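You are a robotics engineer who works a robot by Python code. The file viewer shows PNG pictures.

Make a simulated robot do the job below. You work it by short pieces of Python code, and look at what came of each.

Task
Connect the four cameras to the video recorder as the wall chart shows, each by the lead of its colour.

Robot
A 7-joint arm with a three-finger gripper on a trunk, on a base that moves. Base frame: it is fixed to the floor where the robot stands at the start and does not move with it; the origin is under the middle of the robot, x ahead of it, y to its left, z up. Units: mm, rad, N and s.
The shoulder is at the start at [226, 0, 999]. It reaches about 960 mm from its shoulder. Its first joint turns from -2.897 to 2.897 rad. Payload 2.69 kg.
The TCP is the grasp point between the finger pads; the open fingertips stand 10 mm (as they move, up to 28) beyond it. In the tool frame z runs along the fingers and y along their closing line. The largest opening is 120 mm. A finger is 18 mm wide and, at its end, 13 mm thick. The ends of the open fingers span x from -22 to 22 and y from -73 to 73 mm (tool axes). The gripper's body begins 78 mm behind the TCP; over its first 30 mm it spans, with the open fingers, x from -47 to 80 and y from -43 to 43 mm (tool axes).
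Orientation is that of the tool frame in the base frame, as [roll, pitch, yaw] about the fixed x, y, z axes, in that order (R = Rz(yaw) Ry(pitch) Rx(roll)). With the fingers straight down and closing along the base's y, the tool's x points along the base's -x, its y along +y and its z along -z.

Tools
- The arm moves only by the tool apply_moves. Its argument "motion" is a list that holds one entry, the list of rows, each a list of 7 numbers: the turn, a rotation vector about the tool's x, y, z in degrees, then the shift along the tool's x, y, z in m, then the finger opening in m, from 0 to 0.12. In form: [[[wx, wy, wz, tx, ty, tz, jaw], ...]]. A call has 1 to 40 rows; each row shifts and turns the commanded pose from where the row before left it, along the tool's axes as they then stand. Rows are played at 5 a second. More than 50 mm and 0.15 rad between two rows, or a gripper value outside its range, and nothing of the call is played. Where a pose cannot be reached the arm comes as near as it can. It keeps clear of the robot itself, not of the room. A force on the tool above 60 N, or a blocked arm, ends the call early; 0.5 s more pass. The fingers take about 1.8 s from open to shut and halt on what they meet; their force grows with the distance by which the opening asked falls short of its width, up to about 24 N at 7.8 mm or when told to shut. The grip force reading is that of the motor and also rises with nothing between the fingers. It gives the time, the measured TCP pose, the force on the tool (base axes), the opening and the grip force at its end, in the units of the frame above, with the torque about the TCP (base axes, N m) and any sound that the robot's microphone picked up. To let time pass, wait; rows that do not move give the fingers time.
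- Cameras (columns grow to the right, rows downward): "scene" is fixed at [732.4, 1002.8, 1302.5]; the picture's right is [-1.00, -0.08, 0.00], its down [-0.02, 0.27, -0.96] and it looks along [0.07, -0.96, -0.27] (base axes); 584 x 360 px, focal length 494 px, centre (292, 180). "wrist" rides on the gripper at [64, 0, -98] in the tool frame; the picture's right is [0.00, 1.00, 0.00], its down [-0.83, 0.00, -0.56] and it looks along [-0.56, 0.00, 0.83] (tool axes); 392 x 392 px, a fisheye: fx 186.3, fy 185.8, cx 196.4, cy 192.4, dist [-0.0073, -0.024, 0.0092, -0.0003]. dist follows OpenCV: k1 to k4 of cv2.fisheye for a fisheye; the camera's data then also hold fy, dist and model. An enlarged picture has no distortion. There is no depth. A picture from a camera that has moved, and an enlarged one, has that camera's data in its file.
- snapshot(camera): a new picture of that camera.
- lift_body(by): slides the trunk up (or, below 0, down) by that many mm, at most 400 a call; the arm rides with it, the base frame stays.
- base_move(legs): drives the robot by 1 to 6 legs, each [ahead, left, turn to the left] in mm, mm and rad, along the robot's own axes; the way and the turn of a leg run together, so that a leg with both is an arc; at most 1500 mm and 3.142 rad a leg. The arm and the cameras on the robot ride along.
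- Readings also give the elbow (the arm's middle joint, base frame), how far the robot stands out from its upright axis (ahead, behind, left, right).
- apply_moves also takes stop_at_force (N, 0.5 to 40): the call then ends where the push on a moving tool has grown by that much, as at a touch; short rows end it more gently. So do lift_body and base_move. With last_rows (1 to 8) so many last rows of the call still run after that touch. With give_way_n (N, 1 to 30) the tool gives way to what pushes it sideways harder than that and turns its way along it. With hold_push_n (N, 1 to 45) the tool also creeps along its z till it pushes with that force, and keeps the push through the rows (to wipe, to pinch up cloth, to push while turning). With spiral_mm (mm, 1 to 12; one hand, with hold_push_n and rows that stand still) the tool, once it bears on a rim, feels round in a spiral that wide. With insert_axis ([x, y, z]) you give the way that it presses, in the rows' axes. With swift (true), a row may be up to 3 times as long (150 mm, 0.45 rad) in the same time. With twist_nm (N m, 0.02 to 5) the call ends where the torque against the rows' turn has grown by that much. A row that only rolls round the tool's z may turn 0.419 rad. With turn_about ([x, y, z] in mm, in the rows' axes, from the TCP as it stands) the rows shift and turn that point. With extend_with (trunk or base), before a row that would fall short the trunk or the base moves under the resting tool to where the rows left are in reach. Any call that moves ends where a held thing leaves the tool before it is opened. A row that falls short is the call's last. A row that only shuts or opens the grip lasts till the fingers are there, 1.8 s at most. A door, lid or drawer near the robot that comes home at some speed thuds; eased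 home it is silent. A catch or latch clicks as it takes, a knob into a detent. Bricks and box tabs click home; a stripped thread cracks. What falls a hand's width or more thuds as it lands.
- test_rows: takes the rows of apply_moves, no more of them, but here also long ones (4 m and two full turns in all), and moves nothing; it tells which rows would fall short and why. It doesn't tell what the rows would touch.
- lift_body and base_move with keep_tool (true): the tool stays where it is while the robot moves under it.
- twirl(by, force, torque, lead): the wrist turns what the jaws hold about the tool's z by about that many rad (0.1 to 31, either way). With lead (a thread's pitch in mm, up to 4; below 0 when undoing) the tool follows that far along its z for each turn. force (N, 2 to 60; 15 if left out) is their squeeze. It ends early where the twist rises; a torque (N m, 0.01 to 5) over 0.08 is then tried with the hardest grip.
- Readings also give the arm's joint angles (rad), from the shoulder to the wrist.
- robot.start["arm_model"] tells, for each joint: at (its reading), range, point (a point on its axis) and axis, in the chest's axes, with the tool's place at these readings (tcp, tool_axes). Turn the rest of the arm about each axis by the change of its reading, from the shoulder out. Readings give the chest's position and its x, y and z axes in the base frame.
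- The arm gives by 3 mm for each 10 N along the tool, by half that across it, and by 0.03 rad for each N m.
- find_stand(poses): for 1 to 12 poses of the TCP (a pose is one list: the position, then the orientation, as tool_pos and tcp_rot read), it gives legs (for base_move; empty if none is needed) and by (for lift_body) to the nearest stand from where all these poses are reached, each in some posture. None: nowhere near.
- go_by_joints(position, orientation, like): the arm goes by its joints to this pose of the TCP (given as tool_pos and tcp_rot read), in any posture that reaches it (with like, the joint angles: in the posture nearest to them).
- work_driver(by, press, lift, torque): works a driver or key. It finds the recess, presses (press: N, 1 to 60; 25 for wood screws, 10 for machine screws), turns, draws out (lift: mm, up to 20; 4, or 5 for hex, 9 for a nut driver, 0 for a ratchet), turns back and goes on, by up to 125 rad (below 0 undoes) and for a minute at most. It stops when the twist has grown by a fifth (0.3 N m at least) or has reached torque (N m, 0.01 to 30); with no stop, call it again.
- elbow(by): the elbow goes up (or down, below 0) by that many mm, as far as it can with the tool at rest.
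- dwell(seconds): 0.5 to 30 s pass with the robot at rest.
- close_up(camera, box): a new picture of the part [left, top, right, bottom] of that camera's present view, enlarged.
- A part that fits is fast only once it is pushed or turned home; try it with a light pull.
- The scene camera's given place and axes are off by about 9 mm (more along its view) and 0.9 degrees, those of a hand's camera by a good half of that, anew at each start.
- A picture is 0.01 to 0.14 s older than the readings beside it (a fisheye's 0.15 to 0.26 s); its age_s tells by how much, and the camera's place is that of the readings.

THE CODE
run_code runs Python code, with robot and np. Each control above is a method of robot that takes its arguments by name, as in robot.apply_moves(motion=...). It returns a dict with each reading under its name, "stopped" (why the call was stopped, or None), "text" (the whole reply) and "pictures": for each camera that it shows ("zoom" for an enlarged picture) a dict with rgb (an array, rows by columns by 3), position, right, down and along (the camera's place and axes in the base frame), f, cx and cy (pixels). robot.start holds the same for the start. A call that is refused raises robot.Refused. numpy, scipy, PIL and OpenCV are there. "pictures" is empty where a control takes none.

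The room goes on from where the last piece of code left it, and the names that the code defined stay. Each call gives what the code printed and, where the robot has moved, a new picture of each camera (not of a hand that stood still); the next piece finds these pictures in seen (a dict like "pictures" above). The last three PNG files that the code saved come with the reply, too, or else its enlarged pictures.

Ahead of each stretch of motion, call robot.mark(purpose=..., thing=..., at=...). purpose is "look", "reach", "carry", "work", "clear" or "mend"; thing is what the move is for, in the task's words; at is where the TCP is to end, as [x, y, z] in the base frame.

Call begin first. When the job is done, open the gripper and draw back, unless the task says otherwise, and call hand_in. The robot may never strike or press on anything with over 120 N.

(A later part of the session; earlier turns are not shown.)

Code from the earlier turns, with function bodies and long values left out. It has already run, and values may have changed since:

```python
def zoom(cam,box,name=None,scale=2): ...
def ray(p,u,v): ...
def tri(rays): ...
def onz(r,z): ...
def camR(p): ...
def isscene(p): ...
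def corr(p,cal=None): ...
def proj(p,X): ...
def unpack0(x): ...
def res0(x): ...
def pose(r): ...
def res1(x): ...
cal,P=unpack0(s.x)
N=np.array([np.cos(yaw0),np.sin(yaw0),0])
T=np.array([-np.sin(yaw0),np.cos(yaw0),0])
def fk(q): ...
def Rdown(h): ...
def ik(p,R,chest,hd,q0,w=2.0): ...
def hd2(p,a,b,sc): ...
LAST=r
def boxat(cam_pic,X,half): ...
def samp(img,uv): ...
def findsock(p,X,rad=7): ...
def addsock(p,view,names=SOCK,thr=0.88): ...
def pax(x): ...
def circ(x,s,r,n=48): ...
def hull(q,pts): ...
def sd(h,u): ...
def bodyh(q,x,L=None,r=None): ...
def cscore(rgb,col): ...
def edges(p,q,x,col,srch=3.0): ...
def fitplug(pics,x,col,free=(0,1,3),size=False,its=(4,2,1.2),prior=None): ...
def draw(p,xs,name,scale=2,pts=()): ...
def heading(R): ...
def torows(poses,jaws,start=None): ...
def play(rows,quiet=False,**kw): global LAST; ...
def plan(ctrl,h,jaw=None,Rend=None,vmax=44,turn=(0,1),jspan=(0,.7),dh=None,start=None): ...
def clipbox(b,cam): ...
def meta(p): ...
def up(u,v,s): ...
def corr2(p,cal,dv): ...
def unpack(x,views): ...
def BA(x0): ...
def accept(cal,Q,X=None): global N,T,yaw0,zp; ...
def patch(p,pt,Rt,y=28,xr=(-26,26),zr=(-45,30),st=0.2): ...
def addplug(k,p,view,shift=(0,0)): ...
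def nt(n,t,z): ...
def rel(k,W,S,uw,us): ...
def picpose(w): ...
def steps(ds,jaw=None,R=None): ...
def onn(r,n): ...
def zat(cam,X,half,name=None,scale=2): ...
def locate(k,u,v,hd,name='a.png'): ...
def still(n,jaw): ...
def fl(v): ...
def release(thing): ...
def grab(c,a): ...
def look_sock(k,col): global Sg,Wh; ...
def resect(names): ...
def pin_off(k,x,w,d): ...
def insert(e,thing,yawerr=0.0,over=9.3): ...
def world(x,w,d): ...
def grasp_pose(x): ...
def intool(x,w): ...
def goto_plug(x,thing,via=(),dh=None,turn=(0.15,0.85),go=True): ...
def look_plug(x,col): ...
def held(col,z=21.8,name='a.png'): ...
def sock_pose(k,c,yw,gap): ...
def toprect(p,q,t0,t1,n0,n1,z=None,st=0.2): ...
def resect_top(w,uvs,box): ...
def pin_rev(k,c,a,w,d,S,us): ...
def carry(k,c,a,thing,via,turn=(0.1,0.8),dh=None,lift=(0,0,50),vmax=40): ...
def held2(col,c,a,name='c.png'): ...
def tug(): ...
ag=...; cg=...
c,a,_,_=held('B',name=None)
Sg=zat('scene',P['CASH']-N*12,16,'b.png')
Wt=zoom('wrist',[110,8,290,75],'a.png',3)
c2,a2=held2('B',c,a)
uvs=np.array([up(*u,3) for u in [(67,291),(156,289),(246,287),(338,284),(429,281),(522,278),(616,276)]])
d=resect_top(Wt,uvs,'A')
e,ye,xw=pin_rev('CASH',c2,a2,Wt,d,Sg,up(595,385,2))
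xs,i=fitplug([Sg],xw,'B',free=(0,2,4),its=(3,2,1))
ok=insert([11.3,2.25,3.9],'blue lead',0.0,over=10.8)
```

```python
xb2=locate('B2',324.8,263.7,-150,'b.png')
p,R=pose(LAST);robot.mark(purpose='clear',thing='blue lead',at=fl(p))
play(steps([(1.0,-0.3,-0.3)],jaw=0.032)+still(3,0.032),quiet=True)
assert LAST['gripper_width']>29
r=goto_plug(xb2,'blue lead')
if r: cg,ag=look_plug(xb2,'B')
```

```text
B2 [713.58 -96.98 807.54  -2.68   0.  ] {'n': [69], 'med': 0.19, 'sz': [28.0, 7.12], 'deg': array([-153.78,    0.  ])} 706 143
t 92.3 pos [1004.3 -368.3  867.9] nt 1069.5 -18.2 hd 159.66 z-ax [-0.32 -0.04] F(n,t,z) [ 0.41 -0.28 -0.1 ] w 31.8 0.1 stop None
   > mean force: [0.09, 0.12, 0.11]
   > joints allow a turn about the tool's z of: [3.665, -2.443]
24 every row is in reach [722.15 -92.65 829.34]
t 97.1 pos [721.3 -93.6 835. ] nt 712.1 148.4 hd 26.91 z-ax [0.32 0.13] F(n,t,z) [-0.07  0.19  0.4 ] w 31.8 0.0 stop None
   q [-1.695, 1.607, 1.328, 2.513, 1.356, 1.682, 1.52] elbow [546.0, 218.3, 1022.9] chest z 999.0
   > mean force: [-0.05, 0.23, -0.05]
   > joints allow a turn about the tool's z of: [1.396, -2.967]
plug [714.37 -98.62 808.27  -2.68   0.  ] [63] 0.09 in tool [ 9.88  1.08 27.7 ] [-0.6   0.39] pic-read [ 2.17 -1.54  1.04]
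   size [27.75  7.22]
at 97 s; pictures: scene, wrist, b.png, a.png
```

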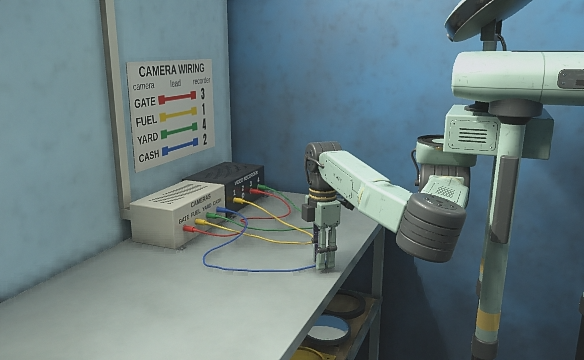

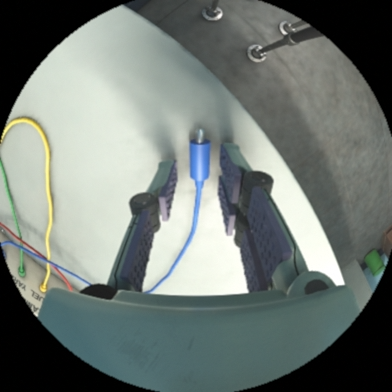

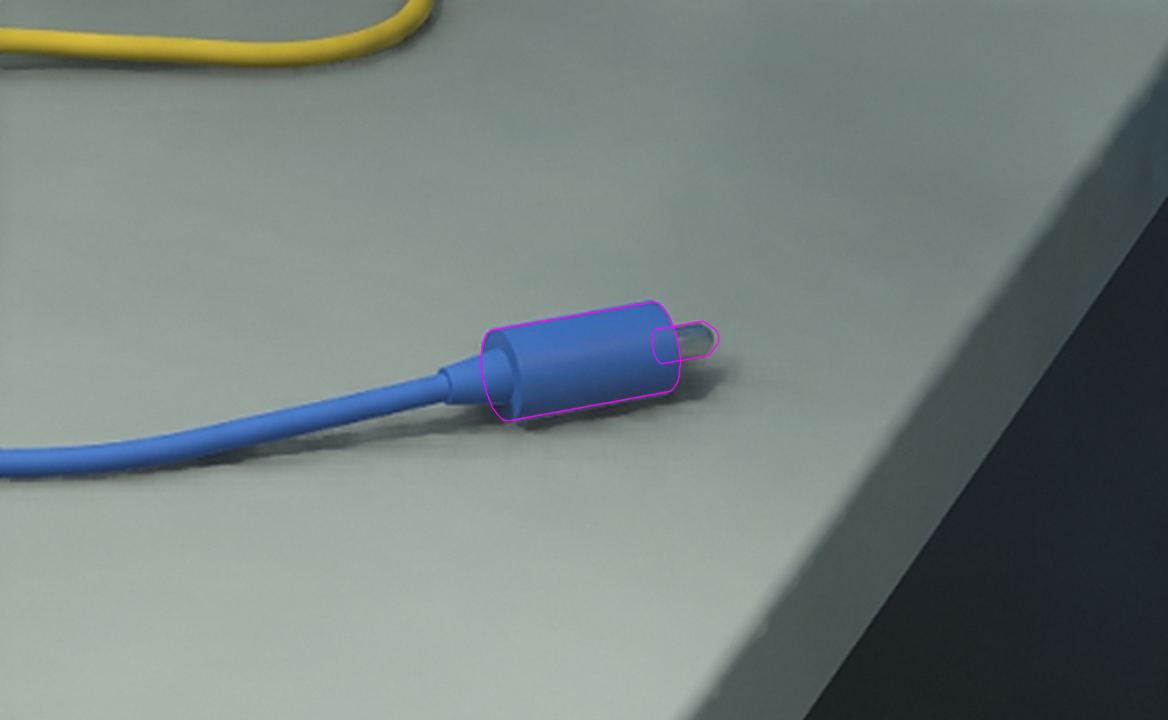

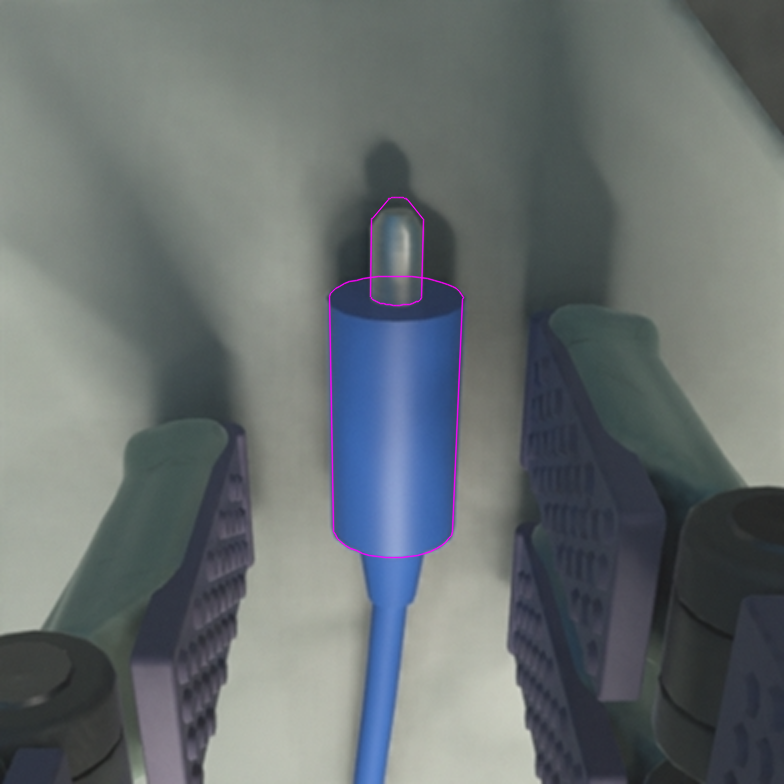

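```python
grab(cg,ag)
c,a,_,_=held('B',name=None)
assert 13<LAST['gripper_width']<17
carry('2',c+[-0.2,0,0.8],a,'blue lead',lambda tg:[nt(765,-10,900),nt(860,-150,895),nt(985,tg@T,tg[2]+14)],lift=(0,0,60),turn=(0.08,0.82))
Sg=zat('scene',P['2']-N*12,16,'b.png')
Wt=zoom('wrist',[110,8,290,75],'a.png',3)
c2,a2=held2('B',c,a)
```

```text
t 98.0 pos [720.1 -93.8 828.3] nt 711.0 147.8 hd 25.99 z-ax [0.38 0.15] F(n,t,z) [ 0.36 -0.72  0.4 ] w 14.1 23.8 stop None
   > joints allow a turn about the tool's z of: [1.396, -3.316]
held [ 9.53 -0.33 21.8 ] [1.15 0.  ] [63] 0.08 size [28.42  7.  ]
25 every row is in reach [ 938.58 -511.38  867.11]
t 103.2 pos [ 937.8 -509.3  864.5] nt 1053.0 -173.2 hd 159.77 z-ax [ 0.   -0.16] F(n,t,z) [ 0.54 -0.02 -0.1 ] w 14.1 23.9 stop None
   q [-0.265, 1.838, 1.681, 1.192, 1.281, 1.569, -0.88] elbow [788.6, -181.2, 1091.8] chest z 999.8
   > mean force: [0.17, 0.01, -0.22]
   > joints allow a turn about the tool's z of: [3.84, -2.269]
held [ 9.45 -0.48 21.8 ] [0.84 0.  ] [31] 0.16
at 103 s; pictures: scene, wrist, b.png, a.png, c.png
```

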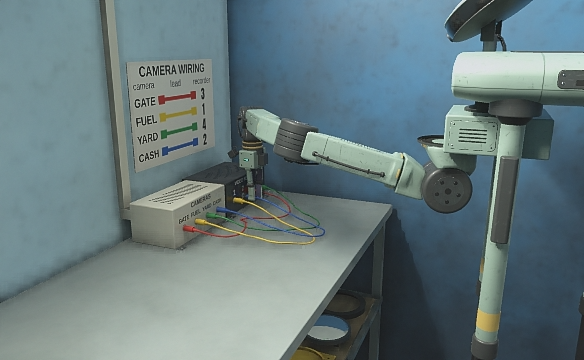

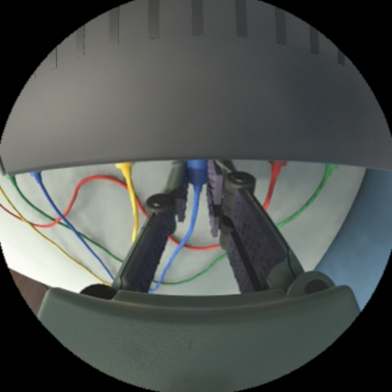

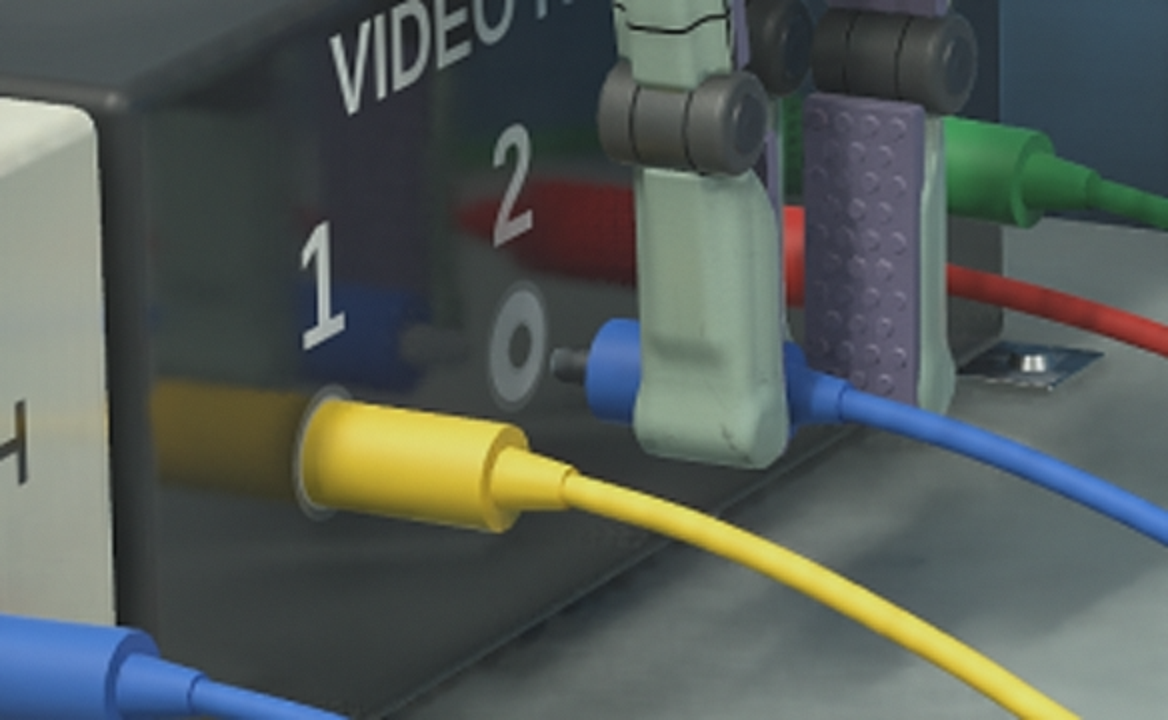

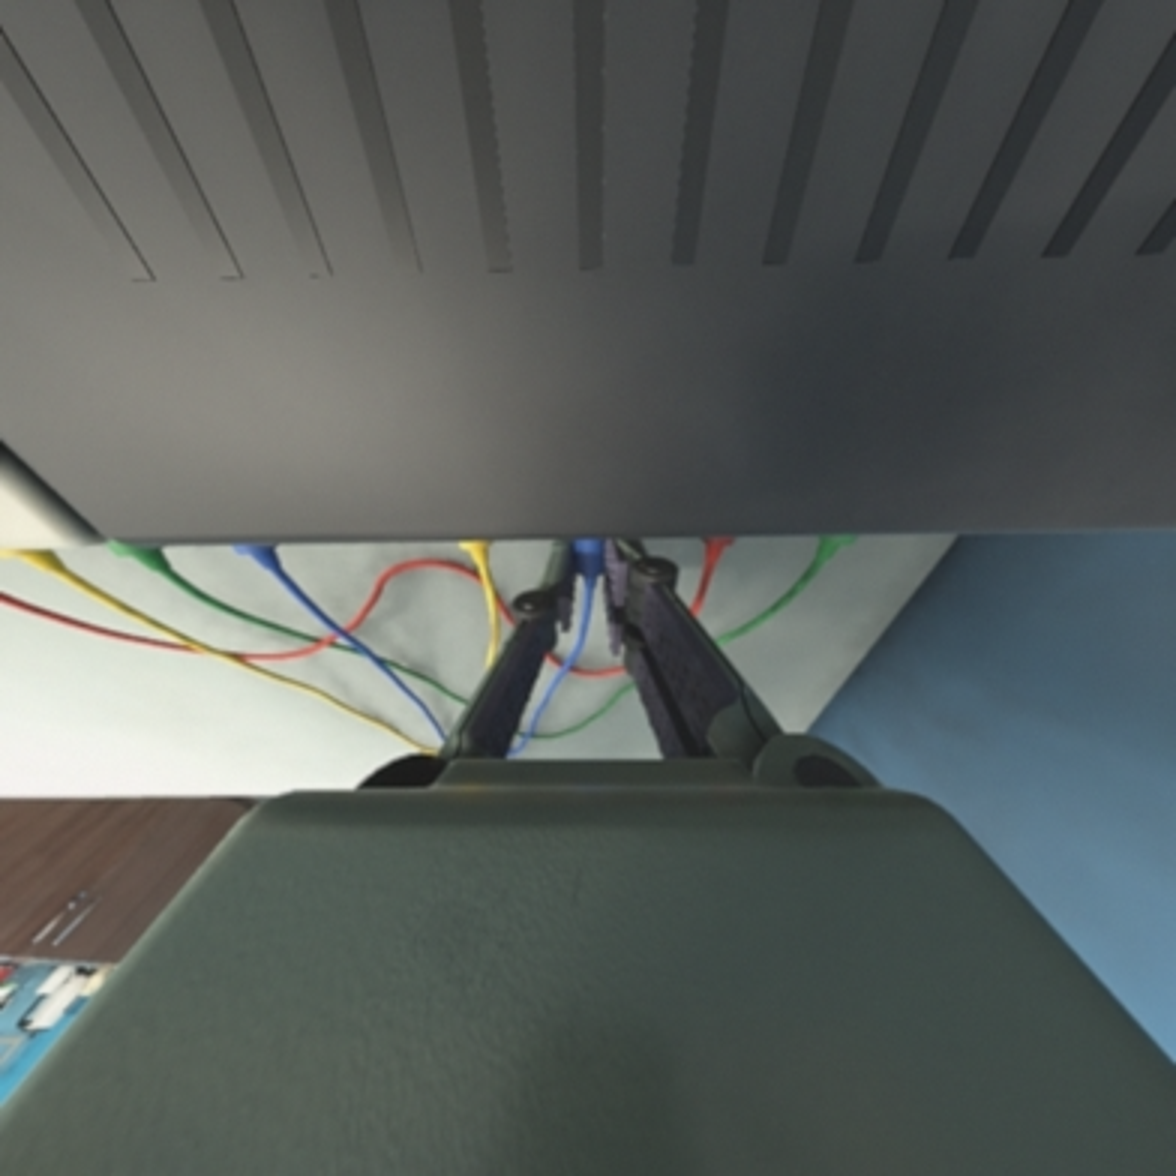

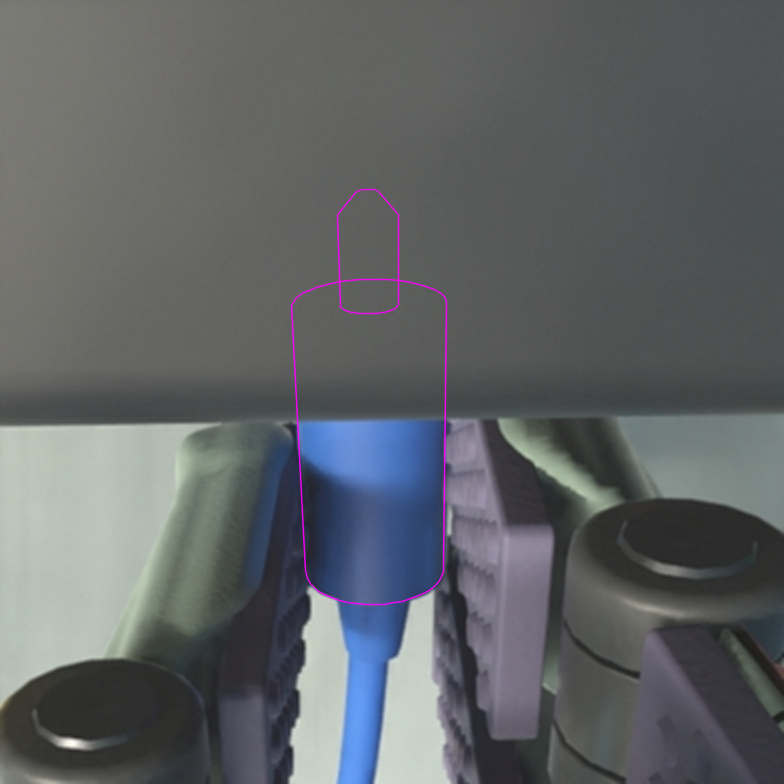

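```python
uvs=np.array([up(*u,3) for u in [(143,280),(231,278),(320,276),(409,273),(499,271),(591,269),(682,266),(774,264),(867,262),(960,259),(1053,257),(1147,254)]])
d=resect_top(Wt,uvs,'B')
e,ye,xw=pin_rev('2',c2,a2,Wt,d,Sg,up(567,365,2))
xs,i=fitplug([Sg],xw,'B',free=(0,2,4),its=(3,2,1));print(xs-xw,i)
assert 7<e[0]<12 and abs(e[1])<4.5 and abs(e[2])<3 and np.abs(xs-xw)[:3].max()<1.8
ok=insert([e[0]-0.1,e[1]+0.4,e[2]+0.1],'blue lead',0.0,over=10.8)
if ok: tug()
Si=zat('scene',P['2']-N*12,16,'a.png')
```

```text
idx resid [ 0.05  0.04  0.03  0.03  0.02 -0.01 -0.01 -0.03 -0.05 -0.06 -0.07 -0.07]
resect [-0.63  0.18 -0.64  0.04 -0.01  0.12] 0.9981376133793182
wrist only [ 9.06 -2.65  0.95] yaw err 360.237070071974
with scene [ 8.99 -2.65  1.07] 0.9625437259674072 [-0.36 -0.35]
[ 0.13  0.   -0.2   0.    0.  ] {'n': [27], 'med': 0.05, 'sz': [28.0, 7.12], 'deg': array([341.07,   0.1 ])}
t 105.4 pos [ 953.7 -518.   864.8] nt 1070.9 -176.2 hd 160.06 z-ax [-0.45  0.44] F(n,t,z) [-10.06   3.07   0.2 ] w 14.1 23.9 stop None
   > joints allow a turn about the tool's z of: [3.84, -2.269]
   > heard: snap
t 106.3 pos [ 953.4 -517.9  864.4] nt 1070.6 -176.2 hd 160.0 z-ax [0.16 0.1 ] F(n,t,z) [4.01 0.65 0.  ] w 14.1 23.8 stop None
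   > mean force: [3.82, -0.2, -0.78]
   > joints allow a turn about the tool's z of: [3.84, -2.269]
back 5.897466866057037 pull 3.6739867307503866 1.0649983578720126 -0.78
at 106 s; pictures: scene, wrist, a.png
```

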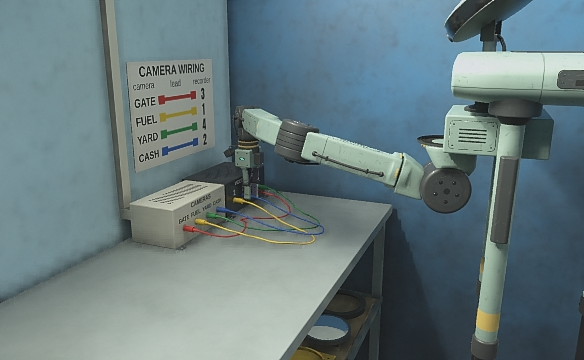

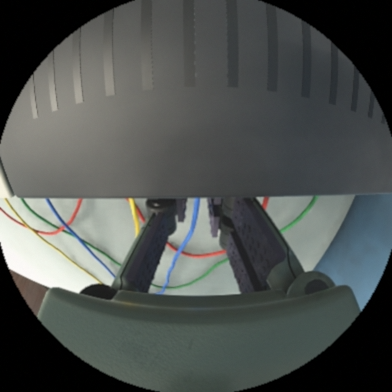

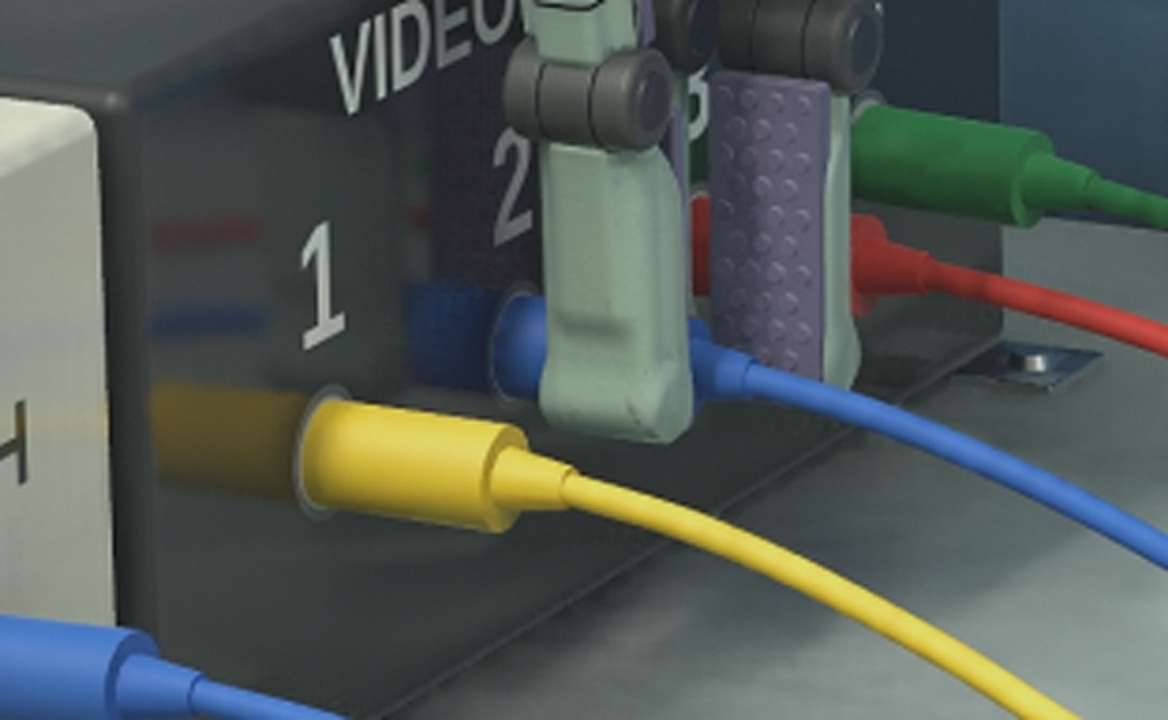

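```python
release('blue lead')
p,R=pose(LAST);end=nt(930,-140,1010)
rows=plan([p-N*10+[0,0,85],end],heading(R),jaw=0.08,jspan=(0.35,1))+still(2,0.08)
print(robot.test_rows(motion=[rows])['text'])
robot.mark(purpose='clear',thing='blue lead',at=fl(end));play(rows)
_=zoom('scene',[168,195,238,241],'a.png');_=zoom('scene',[218,168,284,212],'b.png');_=zoom('scene',[120,55,350,255],'c.png')
```

```text
t 107.5 pos [ 953.5 -517.8  864.4] nt 1070.6 -176.1 hd 160.0 z-ax [0.16 0.1 ] F(n,t,z) [ 0.41 -0.28  0.7 ] w 32.0 0.0 stop None
   > mean force: [0.25, 0.27, 0.16]
   > joints allow a turn about the tool's z of: [3.84, -2.269]
every row is in reach
t 109.4 pos [ 832.  -437.4 1012.6] nt 929.5 -140.1 hd 159.77 z-ax [-0.07 -0.01] F(n,t,z) [-0.47 -0.16 -0.2 ] w 79.7 0.0 stop None
   q [-0.538, 2.03, 1.36, 1.578, 1.1, 1.756, -1.101] elbow [763.2, -89.9, 1164.1] chest z 1000.0
   > mean force: [-0.04, 0.19, 0.37]
   > joints allow a turn about the tool's z of: [4.189, -1.92]
at 109 s; pictures: scene, wrist, a.png, b.png, c.png
```

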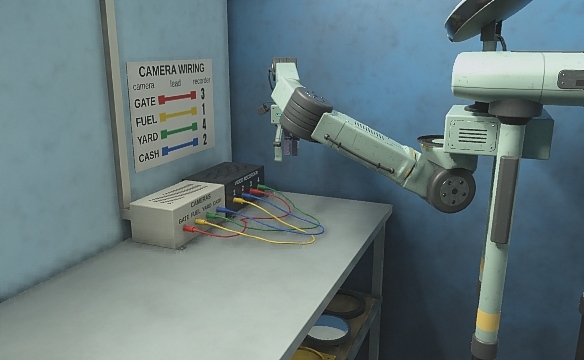

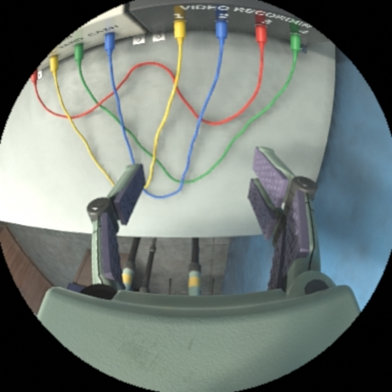

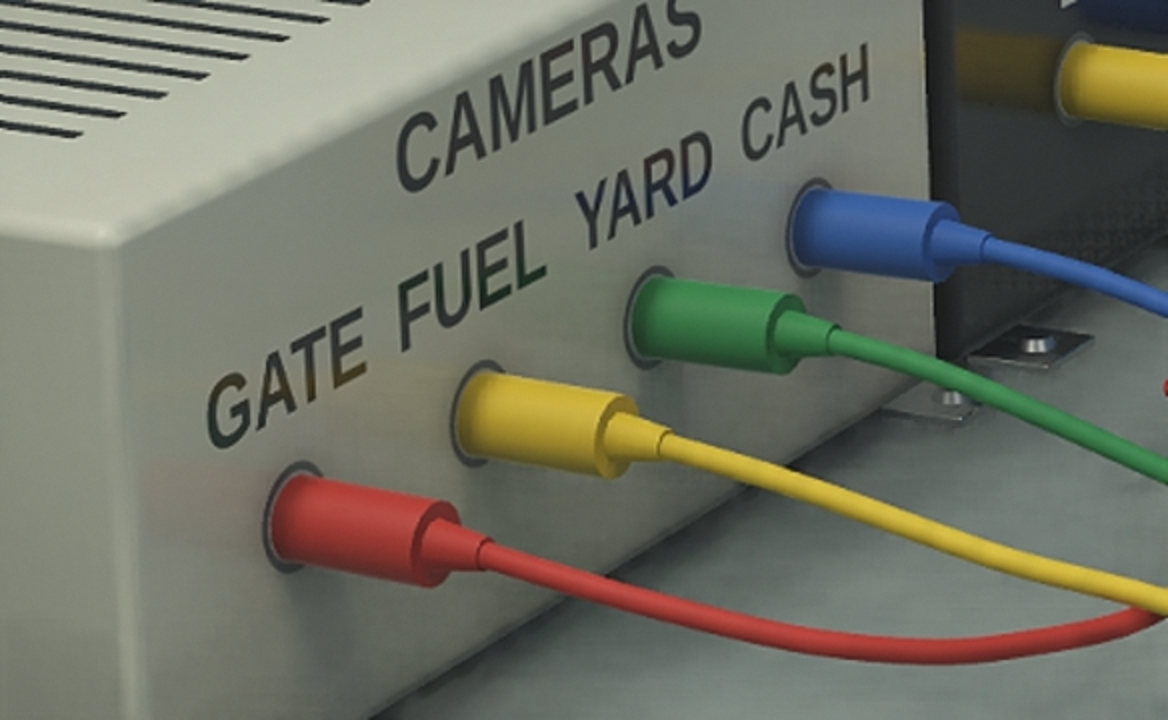

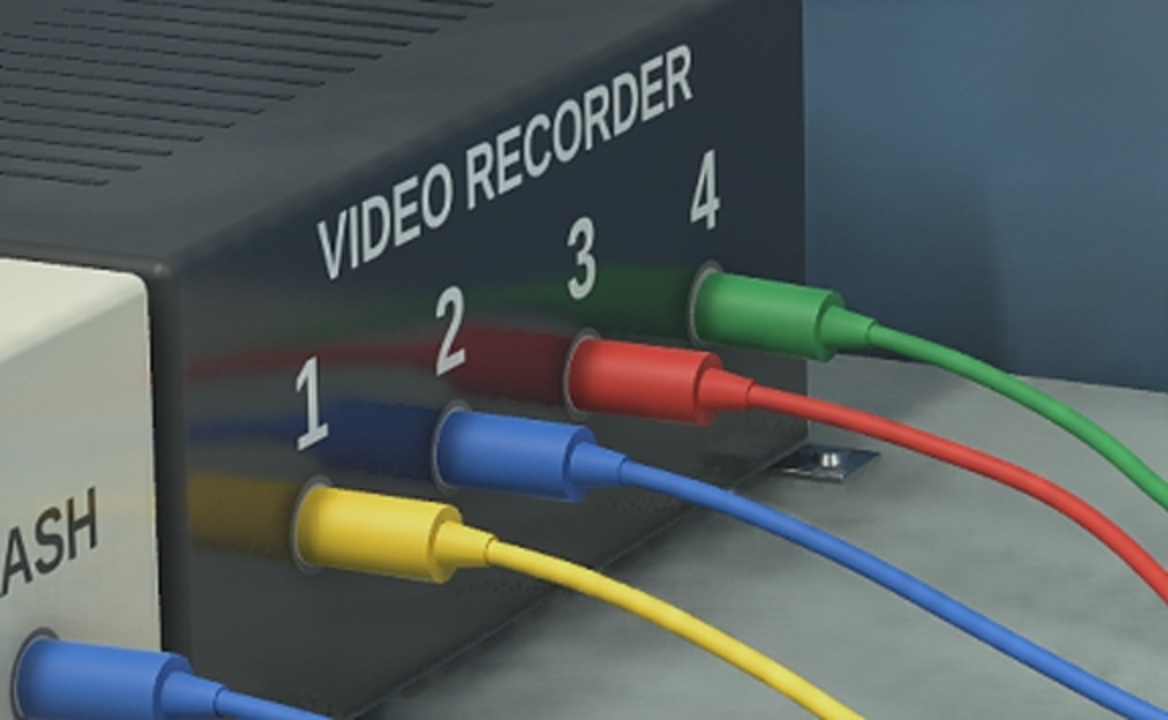

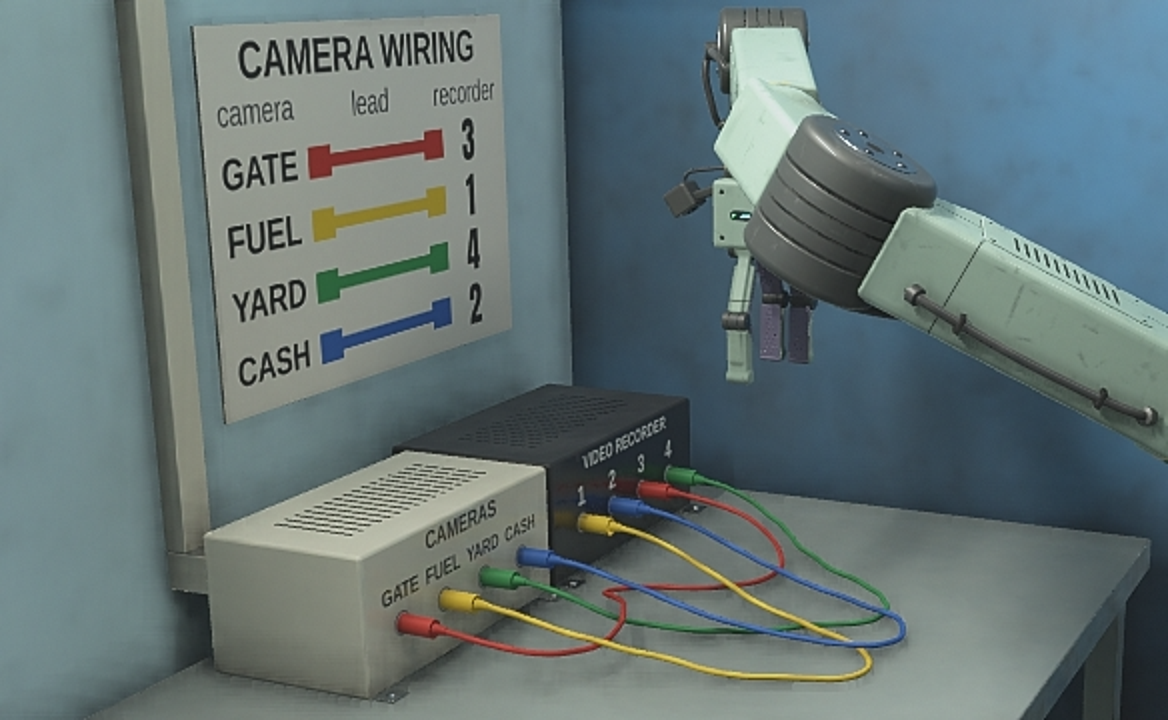

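Request:
hand_in()

```text
Handed in.
```

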